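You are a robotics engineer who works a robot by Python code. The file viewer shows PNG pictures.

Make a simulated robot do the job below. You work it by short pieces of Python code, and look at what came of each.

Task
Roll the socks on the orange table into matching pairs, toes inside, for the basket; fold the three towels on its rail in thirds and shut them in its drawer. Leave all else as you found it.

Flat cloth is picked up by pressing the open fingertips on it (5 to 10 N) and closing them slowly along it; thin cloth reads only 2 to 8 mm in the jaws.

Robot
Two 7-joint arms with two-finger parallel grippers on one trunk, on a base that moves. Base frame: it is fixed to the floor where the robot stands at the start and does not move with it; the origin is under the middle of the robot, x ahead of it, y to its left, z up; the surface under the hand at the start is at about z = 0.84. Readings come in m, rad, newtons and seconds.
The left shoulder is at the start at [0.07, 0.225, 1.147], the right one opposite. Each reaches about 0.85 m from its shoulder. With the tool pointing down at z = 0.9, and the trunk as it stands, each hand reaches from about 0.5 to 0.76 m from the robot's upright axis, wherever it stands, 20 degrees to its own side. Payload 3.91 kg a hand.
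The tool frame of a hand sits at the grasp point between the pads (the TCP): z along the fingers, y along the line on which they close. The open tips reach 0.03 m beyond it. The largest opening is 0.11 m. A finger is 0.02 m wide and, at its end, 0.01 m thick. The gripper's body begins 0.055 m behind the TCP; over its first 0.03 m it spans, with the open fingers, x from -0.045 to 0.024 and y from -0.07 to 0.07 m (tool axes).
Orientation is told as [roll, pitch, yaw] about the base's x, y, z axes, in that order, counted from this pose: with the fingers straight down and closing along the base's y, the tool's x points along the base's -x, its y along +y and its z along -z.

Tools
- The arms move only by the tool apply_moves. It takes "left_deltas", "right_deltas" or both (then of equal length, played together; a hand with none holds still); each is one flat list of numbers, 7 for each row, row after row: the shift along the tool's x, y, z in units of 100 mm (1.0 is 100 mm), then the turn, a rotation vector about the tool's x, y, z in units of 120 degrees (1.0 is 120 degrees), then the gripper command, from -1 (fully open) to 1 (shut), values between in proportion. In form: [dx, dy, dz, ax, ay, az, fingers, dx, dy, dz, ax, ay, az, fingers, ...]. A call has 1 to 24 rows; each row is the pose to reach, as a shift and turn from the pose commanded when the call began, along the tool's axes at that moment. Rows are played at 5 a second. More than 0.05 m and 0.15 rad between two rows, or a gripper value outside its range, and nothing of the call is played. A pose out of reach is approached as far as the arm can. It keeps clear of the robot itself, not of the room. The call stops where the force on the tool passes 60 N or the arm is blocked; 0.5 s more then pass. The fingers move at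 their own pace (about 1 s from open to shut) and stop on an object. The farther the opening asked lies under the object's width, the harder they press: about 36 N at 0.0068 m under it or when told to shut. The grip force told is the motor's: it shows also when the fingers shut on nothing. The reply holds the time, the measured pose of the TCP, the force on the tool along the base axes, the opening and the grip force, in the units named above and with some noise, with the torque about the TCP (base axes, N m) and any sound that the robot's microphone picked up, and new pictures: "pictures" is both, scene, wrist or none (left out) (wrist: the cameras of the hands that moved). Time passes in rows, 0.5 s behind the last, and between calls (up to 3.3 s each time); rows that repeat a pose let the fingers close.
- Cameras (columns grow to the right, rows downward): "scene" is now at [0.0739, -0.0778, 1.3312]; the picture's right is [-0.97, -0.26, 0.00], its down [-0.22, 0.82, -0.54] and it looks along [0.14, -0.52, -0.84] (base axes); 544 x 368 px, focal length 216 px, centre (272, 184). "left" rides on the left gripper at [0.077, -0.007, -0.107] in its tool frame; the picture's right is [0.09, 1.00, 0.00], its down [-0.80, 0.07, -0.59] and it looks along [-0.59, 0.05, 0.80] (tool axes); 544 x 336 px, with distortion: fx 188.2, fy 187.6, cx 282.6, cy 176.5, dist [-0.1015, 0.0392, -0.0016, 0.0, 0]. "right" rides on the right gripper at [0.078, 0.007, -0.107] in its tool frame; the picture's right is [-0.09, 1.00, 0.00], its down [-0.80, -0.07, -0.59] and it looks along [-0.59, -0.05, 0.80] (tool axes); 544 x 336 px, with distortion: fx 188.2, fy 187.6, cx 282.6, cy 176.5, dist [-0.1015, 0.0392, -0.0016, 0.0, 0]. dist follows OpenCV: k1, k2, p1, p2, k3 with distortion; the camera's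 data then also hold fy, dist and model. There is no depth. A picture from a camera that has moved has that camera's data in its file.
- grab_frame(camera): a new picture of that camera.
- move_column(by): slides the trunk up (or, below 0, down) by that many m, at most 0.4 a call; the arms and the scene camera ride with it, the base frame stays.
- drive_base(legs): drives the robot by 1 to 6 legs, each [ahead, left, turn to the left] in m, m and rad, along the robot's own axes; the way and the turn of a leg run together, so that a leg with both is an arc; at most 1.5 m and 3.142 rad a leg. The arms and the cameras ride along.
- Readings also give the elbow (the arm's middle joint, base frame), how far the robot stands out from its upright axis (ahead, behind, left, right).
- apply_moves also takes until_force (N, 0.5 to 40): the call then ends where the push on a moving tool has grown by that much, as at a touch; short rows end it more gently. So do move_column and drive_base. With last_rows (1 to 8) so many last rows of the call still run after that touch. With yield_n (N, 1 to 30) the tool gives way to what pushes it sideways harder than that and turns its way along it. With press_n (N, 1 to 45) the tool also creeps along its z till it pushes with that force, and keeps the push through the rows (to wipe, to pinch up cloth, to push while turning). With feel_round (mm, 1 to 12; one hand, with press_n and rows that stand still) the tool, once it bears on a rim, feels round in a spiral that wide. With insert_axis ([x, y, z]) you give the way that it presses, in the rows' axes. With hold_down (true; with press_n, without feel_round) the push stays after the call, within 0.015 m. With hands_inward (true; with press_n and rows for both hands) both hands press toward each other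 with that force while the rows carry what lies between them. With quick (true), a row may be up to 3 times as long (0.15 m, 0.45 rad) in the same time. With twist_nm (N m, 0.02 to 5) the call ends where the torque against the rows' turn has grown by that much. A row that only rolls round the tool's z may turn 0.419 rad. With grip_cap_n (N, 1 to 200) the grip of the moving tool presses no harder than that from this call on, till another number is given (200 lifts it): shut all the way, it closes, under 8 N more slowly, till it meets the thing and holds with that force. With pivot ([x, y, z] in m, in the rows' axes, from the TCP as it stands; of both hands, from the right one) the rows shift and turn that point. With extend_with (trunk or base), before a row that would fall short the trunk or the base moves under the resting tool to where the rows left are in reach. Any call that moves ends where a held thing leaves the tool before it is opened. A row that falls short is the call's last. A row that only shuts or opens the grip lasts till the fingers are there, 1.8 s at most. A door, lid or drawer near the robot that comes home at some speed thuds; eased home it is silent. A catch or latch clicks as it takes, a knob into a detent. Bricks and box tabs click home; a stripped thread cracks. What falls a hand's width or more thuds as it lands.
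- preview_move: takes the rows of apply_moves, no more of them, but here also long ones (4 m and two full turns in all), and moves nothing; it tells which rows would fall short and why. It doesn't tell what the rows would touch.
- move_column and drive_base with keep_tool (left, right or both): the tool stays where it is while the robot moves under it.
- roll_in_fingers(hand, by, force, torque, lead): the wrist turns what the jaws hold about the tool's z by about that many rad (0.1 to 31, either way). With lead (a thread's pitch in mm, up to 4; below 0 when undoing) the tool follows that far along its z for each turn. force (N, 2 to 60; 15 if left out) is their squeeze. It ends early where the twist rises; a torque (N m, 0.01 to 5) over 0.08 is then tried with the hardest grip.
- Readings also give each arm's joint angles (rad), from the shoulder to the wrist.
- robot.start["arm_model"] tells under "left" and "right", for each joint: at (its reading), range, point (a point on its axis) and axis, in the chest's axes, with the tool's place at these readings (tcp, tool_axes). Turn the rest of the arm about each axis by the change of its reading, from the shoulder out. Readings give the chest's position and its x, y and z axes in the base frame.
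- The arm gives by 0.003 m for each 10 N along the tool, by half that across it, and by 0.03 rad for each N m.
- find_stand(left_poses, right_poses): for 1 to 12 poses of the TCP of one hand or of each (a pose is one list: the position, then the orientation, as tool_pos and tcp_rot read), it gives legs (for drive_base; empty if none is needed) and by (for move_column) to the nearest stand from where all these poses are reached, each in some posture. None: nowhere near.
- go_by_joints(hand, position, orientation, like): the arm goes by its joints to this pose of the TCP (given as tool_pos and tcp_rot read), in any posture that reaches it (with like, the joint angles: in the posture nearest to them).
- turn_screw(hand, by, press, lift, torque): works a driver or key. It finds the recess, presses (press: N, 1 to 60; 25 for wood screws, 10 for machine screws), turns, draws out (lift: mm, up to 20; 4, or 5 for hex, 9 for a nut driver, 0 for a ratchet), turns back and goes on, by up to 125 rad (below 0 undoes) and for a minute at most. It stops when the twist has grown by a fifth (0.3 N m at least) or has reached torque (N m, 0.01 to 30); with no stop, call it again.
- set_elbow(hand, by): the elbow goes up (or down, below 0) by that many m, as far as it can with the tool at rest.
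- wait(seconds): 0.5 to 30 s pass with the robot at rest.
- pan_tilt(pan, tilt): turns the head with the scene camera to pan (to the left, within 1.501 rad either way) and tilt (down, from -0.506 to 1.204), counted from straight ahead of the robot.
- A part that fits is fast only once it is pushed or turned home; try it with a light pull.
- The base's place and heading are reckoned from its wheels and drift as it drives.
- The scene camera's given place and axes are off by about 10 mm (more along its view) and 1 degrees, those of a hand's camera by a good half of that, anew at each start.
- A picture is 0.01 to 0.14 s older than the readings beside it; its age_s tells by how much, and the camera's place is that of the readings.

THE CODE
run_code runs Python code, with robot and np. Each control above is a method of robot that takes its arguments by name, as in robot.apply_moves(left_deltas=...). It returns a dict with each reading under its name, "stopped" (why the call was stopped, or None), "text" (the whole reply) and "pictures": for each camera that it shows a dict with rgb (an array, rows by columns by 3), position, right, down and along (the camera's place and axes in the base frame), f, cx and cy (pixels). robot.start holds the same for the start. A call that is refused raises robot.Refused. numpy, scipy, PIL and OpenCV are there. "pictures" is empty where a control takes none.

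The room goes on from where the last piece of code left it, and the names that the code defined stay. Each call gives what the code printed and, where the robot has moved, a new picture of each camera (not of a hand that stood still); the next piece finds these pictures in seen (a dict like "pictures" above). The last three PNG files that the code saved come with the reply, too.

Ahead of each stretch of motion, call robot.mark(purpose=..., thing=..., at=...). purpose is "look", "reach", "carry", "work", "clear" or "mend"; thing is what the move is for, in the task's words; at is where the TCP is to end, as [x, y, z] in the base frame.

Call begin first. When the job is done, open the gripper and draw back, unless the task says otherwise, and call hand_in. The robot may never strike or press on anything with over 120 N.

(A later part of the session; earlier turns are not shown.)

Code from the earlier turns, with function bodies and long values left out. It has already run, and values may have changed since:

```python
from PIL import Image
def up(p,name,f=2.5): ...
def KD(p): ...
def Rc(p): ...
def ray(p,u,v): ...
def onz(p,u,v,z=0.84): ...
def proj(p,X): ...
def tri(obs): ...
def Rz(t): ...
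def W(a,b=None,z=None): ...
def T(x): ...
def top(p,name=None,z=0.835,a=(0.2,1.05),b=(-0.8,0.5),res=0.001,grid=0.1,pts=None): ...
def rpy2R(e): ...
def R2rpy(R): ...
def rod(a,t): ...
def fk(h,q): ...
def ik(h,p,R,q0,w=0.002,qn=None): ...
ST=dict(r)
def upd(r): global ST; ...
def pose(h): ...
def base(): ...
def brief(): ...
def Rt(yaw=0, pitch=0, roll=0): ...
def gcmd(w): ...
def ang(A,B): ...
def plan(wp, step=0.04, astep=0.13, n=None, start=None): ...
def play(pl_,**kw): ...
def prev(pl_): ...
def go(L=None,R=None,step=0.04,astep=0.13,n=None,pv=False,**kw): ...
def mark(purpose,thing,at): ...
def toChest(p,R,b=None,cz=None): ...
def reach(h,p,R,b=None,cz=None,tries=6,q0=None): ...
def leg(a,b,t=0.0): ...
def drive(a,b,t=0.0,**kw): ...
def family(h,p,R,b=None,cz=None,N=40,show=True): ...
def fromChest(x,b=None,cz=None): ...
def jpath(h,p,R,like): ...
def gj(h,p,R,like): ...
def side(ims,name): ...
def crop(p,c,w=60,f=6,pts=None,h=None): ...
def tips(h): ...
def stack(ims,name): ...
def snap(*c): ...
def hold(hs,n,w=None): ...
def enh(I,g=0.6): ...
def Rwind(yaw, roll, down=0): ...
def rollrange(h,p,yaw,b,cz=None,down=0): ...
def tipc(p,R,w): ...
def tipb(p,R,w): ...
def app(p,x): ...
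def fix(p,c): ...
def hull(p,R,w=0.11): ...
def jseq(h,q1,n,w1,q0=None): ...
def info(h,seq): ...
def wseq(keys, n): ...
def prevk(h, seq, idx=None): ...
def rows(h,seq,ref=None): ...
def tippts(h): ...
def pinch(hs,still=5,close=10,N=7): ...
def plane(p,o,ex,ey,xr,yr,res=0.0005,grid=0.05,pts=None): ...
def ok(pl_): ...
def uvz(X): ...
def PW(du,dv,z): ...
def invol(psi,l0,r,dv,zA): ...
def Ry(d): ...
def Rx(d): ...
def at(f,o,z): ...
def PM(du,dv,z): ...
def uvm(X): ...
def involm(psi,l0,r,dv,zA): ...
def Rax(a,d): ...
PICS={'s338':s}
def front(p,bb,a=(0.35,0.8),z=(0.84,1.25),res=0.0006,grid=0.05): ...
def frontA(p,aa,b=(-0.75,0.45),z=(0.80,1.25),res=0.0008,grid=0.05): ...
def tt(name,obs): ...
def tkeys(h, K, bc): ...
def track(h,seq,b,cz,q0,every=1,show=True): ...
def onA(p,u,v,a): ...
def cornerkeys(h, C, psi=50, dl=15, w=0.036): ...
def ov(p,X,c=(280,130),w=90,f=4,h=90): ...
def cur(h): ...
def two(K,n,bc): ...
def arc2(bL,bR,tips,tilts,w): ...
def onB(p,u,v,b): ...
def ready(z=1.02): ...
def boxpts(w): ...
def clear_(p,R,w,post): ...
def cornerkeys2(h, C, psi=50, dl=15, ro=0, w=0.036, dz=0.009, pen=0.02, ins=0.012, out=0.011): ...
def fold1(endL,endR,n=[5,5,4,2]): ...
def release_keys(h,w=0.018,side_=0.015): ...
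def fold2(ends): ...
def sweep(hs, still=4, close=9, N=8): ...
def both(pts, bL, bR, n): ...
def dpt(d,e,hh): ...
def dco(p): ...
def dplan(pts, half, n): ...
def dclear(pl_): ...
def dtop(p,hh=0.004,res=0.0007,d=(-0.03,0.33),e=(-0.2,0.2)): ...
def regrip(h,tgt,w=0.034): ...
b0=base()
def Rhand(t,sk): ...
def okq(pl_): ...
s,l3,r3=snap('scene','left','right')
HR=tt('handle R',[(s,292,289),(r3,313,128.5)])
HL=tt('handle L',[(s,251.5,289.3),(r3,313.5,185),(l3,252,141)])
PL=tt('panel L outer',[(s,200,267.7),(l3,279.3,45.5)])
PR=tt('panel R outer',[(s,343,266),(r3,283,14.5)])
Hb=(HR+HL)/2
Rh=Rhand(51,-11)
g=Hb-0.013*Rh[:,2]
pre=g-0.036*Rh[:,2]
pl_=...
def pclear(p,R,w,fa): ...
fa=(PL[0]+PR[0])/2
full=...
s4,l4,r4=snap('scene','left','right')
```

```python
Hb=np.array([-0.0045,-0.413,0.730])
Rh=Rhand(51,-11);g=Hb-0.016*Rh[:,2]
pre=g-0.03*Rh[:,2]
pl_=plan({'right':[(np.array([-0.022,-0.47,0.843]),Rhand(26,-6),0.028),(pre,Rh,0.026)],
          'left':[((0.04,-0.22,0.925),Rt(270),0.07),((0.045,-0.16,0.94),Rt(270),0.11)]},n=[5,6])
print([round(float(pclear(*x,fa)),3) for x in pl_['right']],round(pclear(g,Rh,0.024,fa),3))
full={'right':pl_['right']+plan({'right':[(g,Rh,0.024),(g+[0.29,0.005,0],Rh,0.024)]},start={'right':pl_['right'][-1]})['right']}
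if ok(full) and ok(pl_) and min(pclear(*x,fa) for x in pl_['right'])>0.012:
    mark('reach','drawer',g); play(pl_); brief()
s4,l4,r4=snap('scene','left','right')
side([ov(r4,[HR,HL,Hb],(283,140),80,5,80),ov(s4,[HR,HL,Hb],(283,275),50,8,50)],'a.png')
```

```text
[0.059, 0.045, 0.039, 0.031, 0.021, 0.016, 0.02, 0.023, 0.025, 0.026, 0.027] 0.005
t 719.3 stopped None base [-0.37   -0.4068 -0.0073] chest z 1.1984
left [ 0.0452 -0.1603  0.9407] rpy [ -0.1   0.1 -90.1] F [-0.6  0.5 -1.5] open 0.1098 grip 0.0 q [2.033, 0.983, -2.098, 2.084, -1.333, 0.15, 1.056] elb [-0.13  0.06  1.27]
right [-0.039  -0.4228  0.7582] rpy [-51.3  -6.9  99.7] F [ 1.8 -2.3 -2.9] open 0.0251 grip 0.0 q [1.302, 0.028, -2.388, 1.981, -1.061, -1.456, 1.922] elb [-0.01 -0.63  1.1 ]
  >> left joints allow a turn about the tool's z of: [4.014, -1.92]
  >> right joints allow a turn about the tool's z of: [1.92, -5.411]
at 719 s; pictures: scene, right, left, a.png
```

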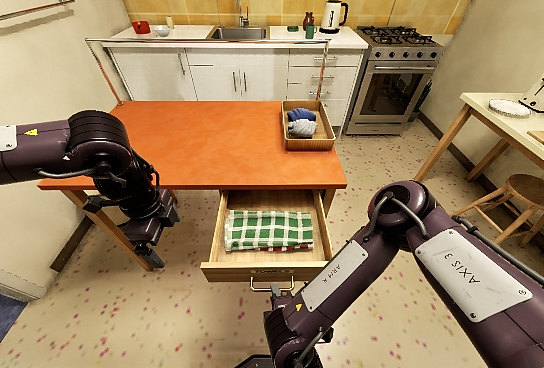

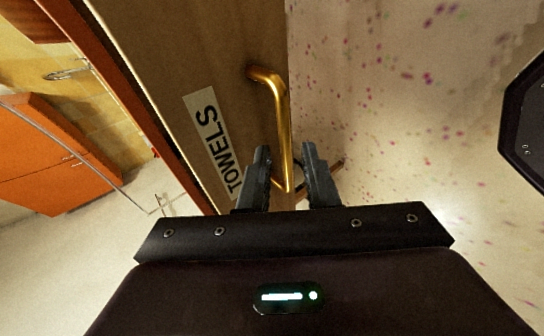

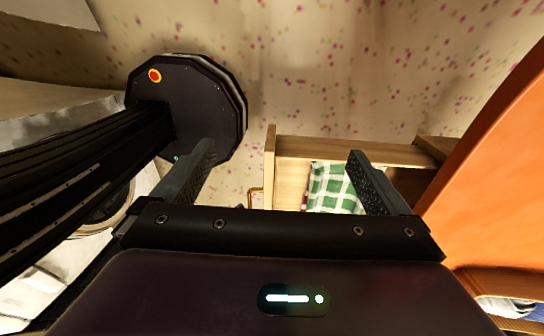

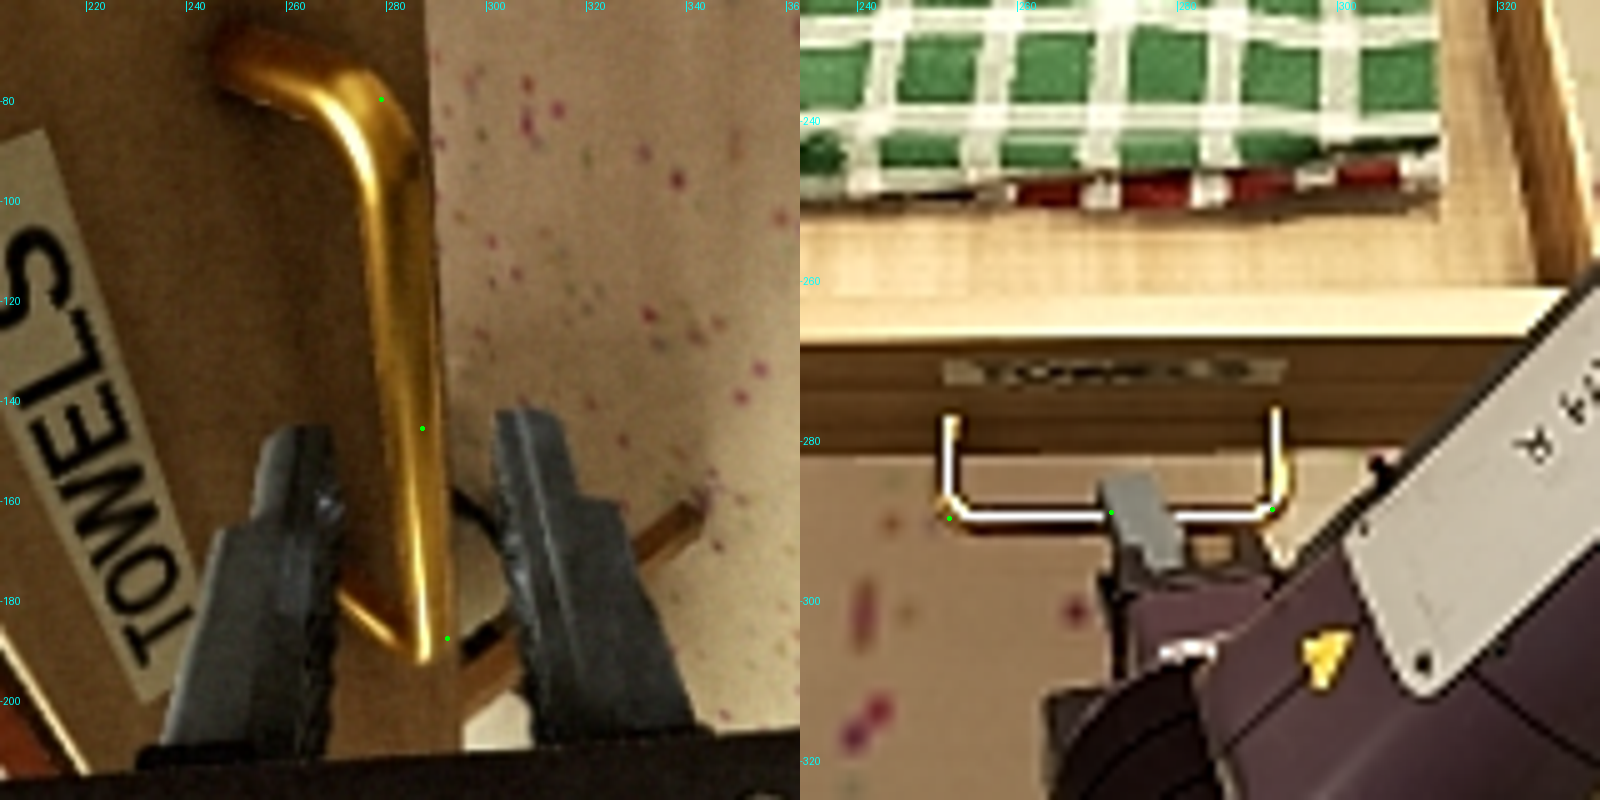

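```python
play(plan({'right':[(g,Rh,0.024)]},n=[3]));play(hold(['right'],0,[0.0]));brief()
if ST['right_opening']>0.005:
    p,R=pose('right');pH=p.copy();dv=np.array([1,0.017,0])
    pl_=plan({'right':[(p+0.008*dv,R,0),(p+0.245*dv,R,0),(p+0.262*dv,R,0)]},n=[2,12,3])
    if ok(pl_):
        mark('work','drawer',p+0.288*dv); play(pl_,yield_n=8); brief();print(pose('right')[0]-pH)
```

```text
t 721.1 stopped None base [-0.37   -0.4068 -0.0073] chest z 1.1984
left [ 0.0452 -0.1604  0.9407] rpy [ -0.1   0.1 -90.1] F [-1.   0.7 -1.5] open 0.1098 grip 0.0 q [2.033, 0.983, -2.098, 2.084, -1.333, 0.15, 1.058] elb [-0.13  0.06  1.27]
right [-0.0162 -0.4163  0.7402] rpy [-51.7  -6.5  99.3] F [ 0.9 -3.5 -2.4] open 0.0097 grip 36.0 q [1.372, -0.101, -2.494, 1.888, -0.949, -1.346, 1.962] elb [-0.01 -0.59  1.12]
  >> right joints allow a turn about the tool's z of: [1.92, -5.236]
t 725.0 stopped None base [-0.37   -0.4068 -0.0073] chest z 1.1984
left [ 0.0443 -0.1602  0.9405] rpy [ -0.1   0.1 -90.1] F [-1.1  0.9 -1.6] open 0.1098 grip 0.1 q [2.033, 0.986, -2.1, 2.086, -1.333, 0.148, 1.054] elb [-0.13  0.06  1.27]
right [ 0.2405 -0.4125  0.7401] rpy [-51.4  -6.7  99.7] F [-8.2 -5.9  0.7] open 0.0097 grip 36.0 q [1.492, 0.021, -2.557, 1.302, -0.152, -0.663, 1.161] elb [-0.   -0.63  1.16]
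  >> right joints allow a turn about the tool's z of: [4.363, -4.189]
[ 0.2567  0.0038 -0.0001]
at 725 s; pictures: scene, right
```

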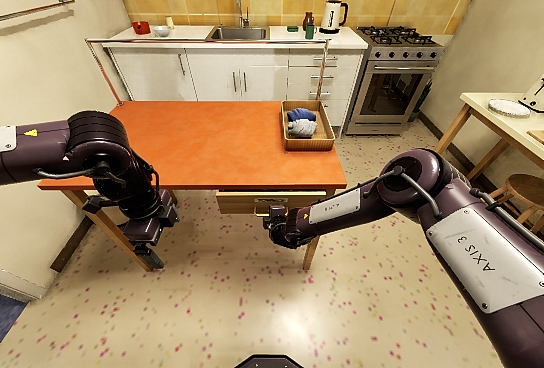

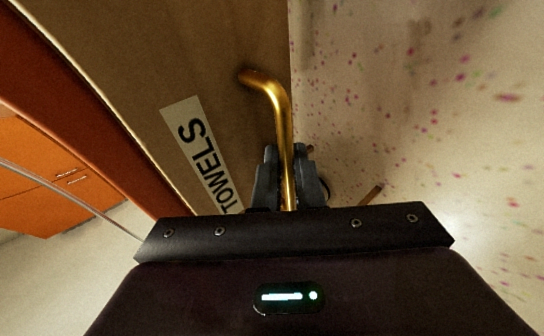

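```python
p,R=pose('right')
seq=[(p+x*dv,R,0) for x in np.r_[np.linspace(0.0045,0.0225,5),np.arange(0.025,0.0451,0.0025)]]
pl_={'right':seq}
if ok(pl_):
    play(pl_,until_force=12); brief();print(pose('right')[0]-pH)
s,l3,r3=snap('scene','left','right')
side([crop(s,(280,205),75,6,h=35)],'a.png')
Image.fromarray(l3['rgb']).resize((1088,672),Image.BICUBIC).save('b.png')
```

```text
STOP in chunk 0 of 1 stopped in row 12 (right hand): the force on the tool changed by as much as was asked; the commanded pose now lies on the row's line, as far along as the tool got
t 727.9 stopped stopped in row 12 (right hand): the force on the tool changed by as much as was asked; the commanded pose now lies on the row's line, as far along as the tool got base [-0.3697 -0.4067 -0.0073] chest z 1.1994
left [ 0.0446 -0.1603  0.9403] rpy [ -0.1   0.1 -90.1] F [ 1.1  1.6 -1.4] open 0.1098 grip 0.0 q [2.032, 0.986, -2.1, 2.087, -1.332, 0.147, 1.056] elb [-0.13  0.06  1.27]
right [ 0.2716 -0.412   0.74  ] rpy [-51.4  -6.5  99.6] F [-2.8 -5.  -2.1] open 0.0097 grip 35.9 q [1.326, 0.159, -2.267, 1.173, -0.12, -0.609, 0.784] elb [-0.01 -0.66  1.12]
  >> right joints allow a turn about the tool's z of: [4.363, -4.014]
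  >> heard: thud
  >> stopped in row 12 (right hand): the force on the tool changed by as much as was asked; the commanded pose now lies on the row's line, as far along as the tool got
[ 0.2877  0.0043 -0.0002]
at 728 s; pictures: scene, right, a.png, b.png
```

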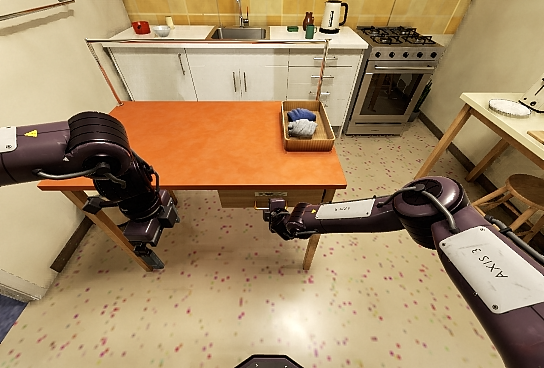

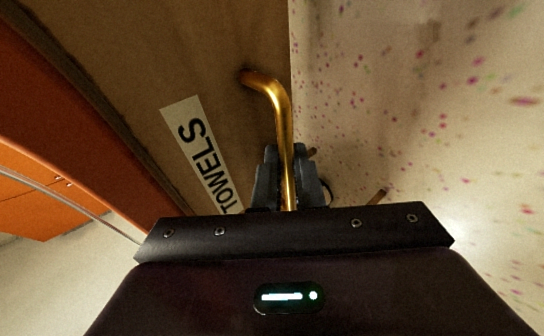

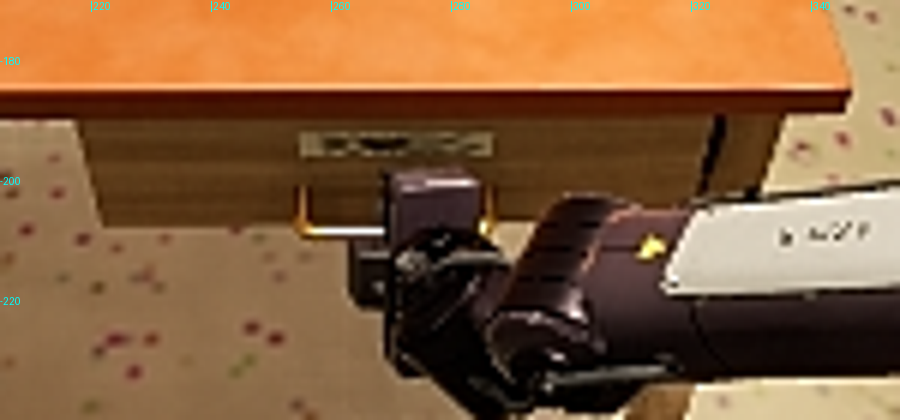

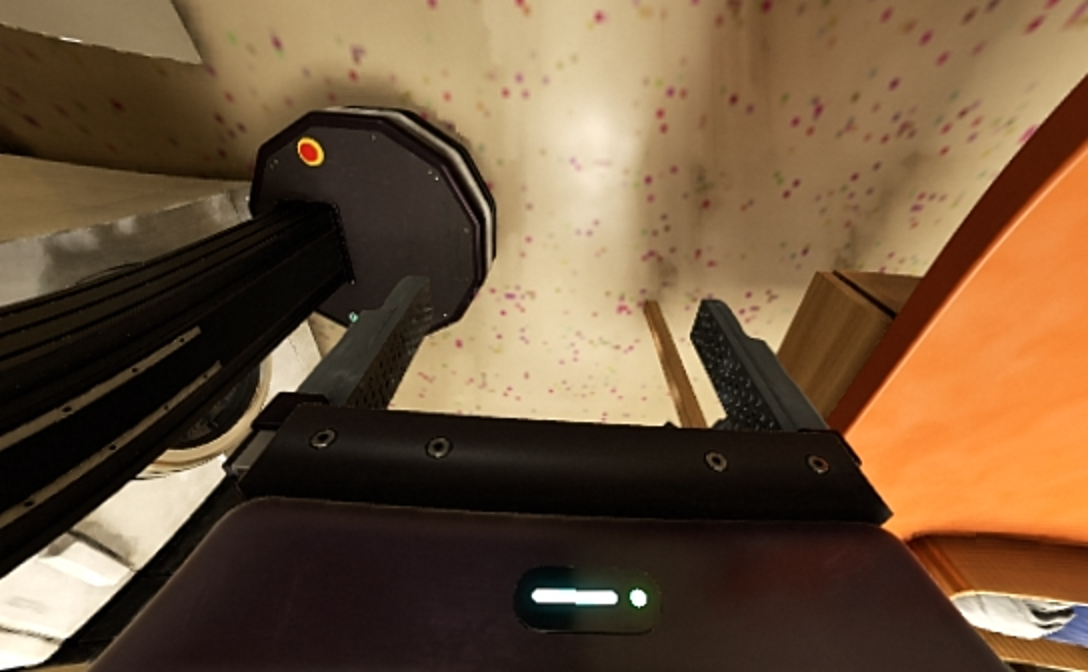

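```python
p,R=pose('right')
pl_=plan({'right':[(p,R,0.025),(p,R,0.025),(p-0.042*R[:,2],R,0.028),(np.array([0.15,-0.47,0.83]),Rhand(35,-6),0.08),(np.array([0.08,-0.56,0.92]),Rhand(12,0),0.11)]},n=[2,1,3,4,5])
info('right',pl_['right'])
if ok(pl_):
    mark('clear','drawer',pl_['right'][-1][0]); play(pl_); brief()
s,l3,r3=snap('scene','left','right')
Image.fromarray(s['rgb']).resize((1088,736),Image.BICUBIC).save('s.png')
side([crop(s,(280,200),75,6,h=35),crop(s,(305,125),35,8,h=30)],'a.png')
```

```text
right 15 max step 0.034 max turn 0.083 lowest 0.703
t 732.0 stopped None base [-0.37   -0.4068 -0.0073] chest z 1.1987
left [ 0.0449 -0.1605  0.9402] rpy [ -0.1   0.1 -90. ] F [ 1.7  1.5 -2. ] open 0.1098 grip 0.1 q [2.026, 0.988, -2.091, 2.086, -1.337, 0.145, 1.054] elb [-0.13  0.06  1.27]
right [ 0.0794 -0.5599  0.9183] rpy [-12.4  -0.5  90.8] F [ 1.  -1.9 -1.8] open 0.11 grip 0.0 q [1.752, 0.771, -1.852, 2.058, -1.299, -0.162, 1.251] elb [-0.08 -0.83  1.24]
  >> right joints allow a turn about the tool's z of: [1.745, -4.363]
at 732 s; pictures: scene, right, s.png, a.png
```

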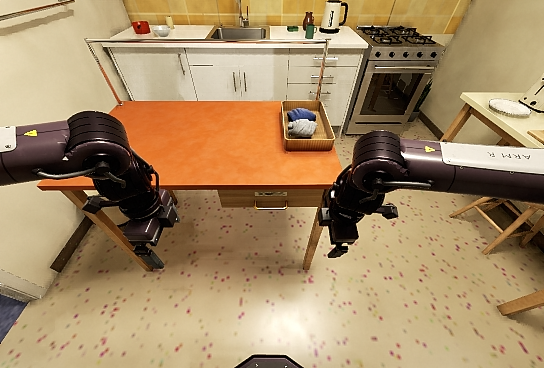

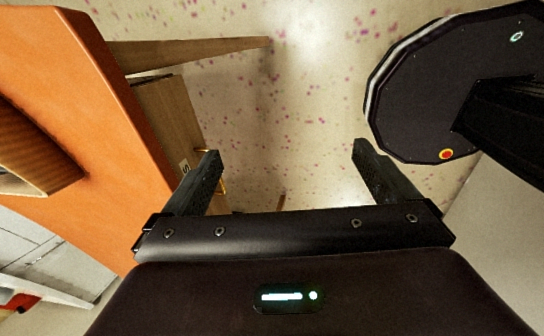

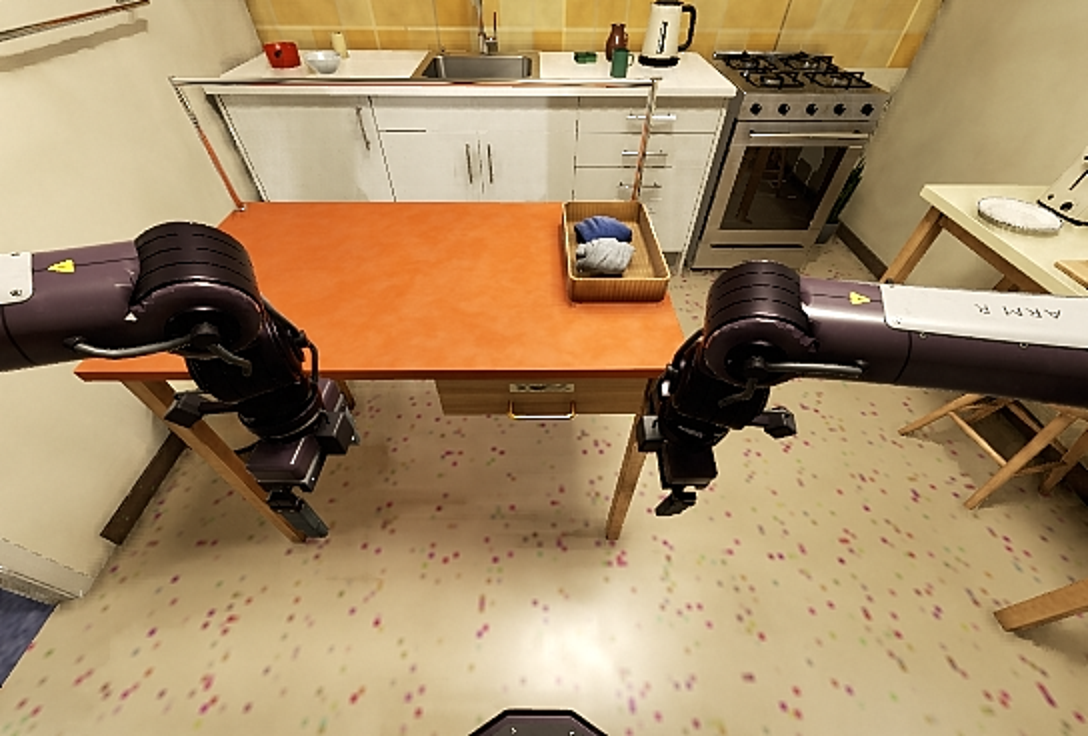

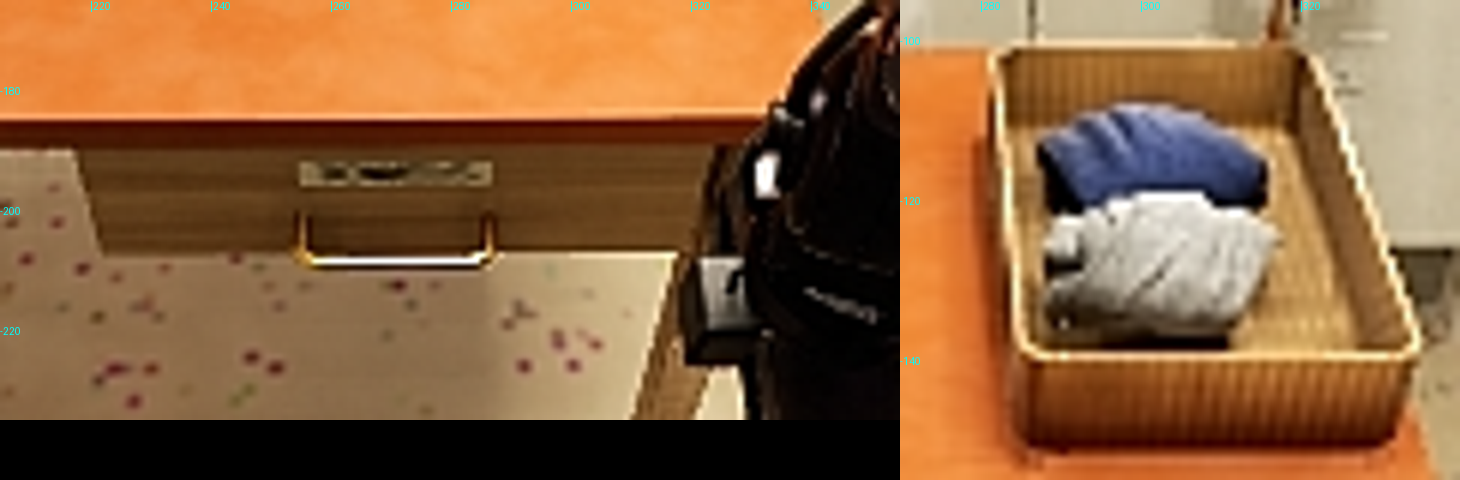

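Request:
hand_in()

```text
Handed in.
```

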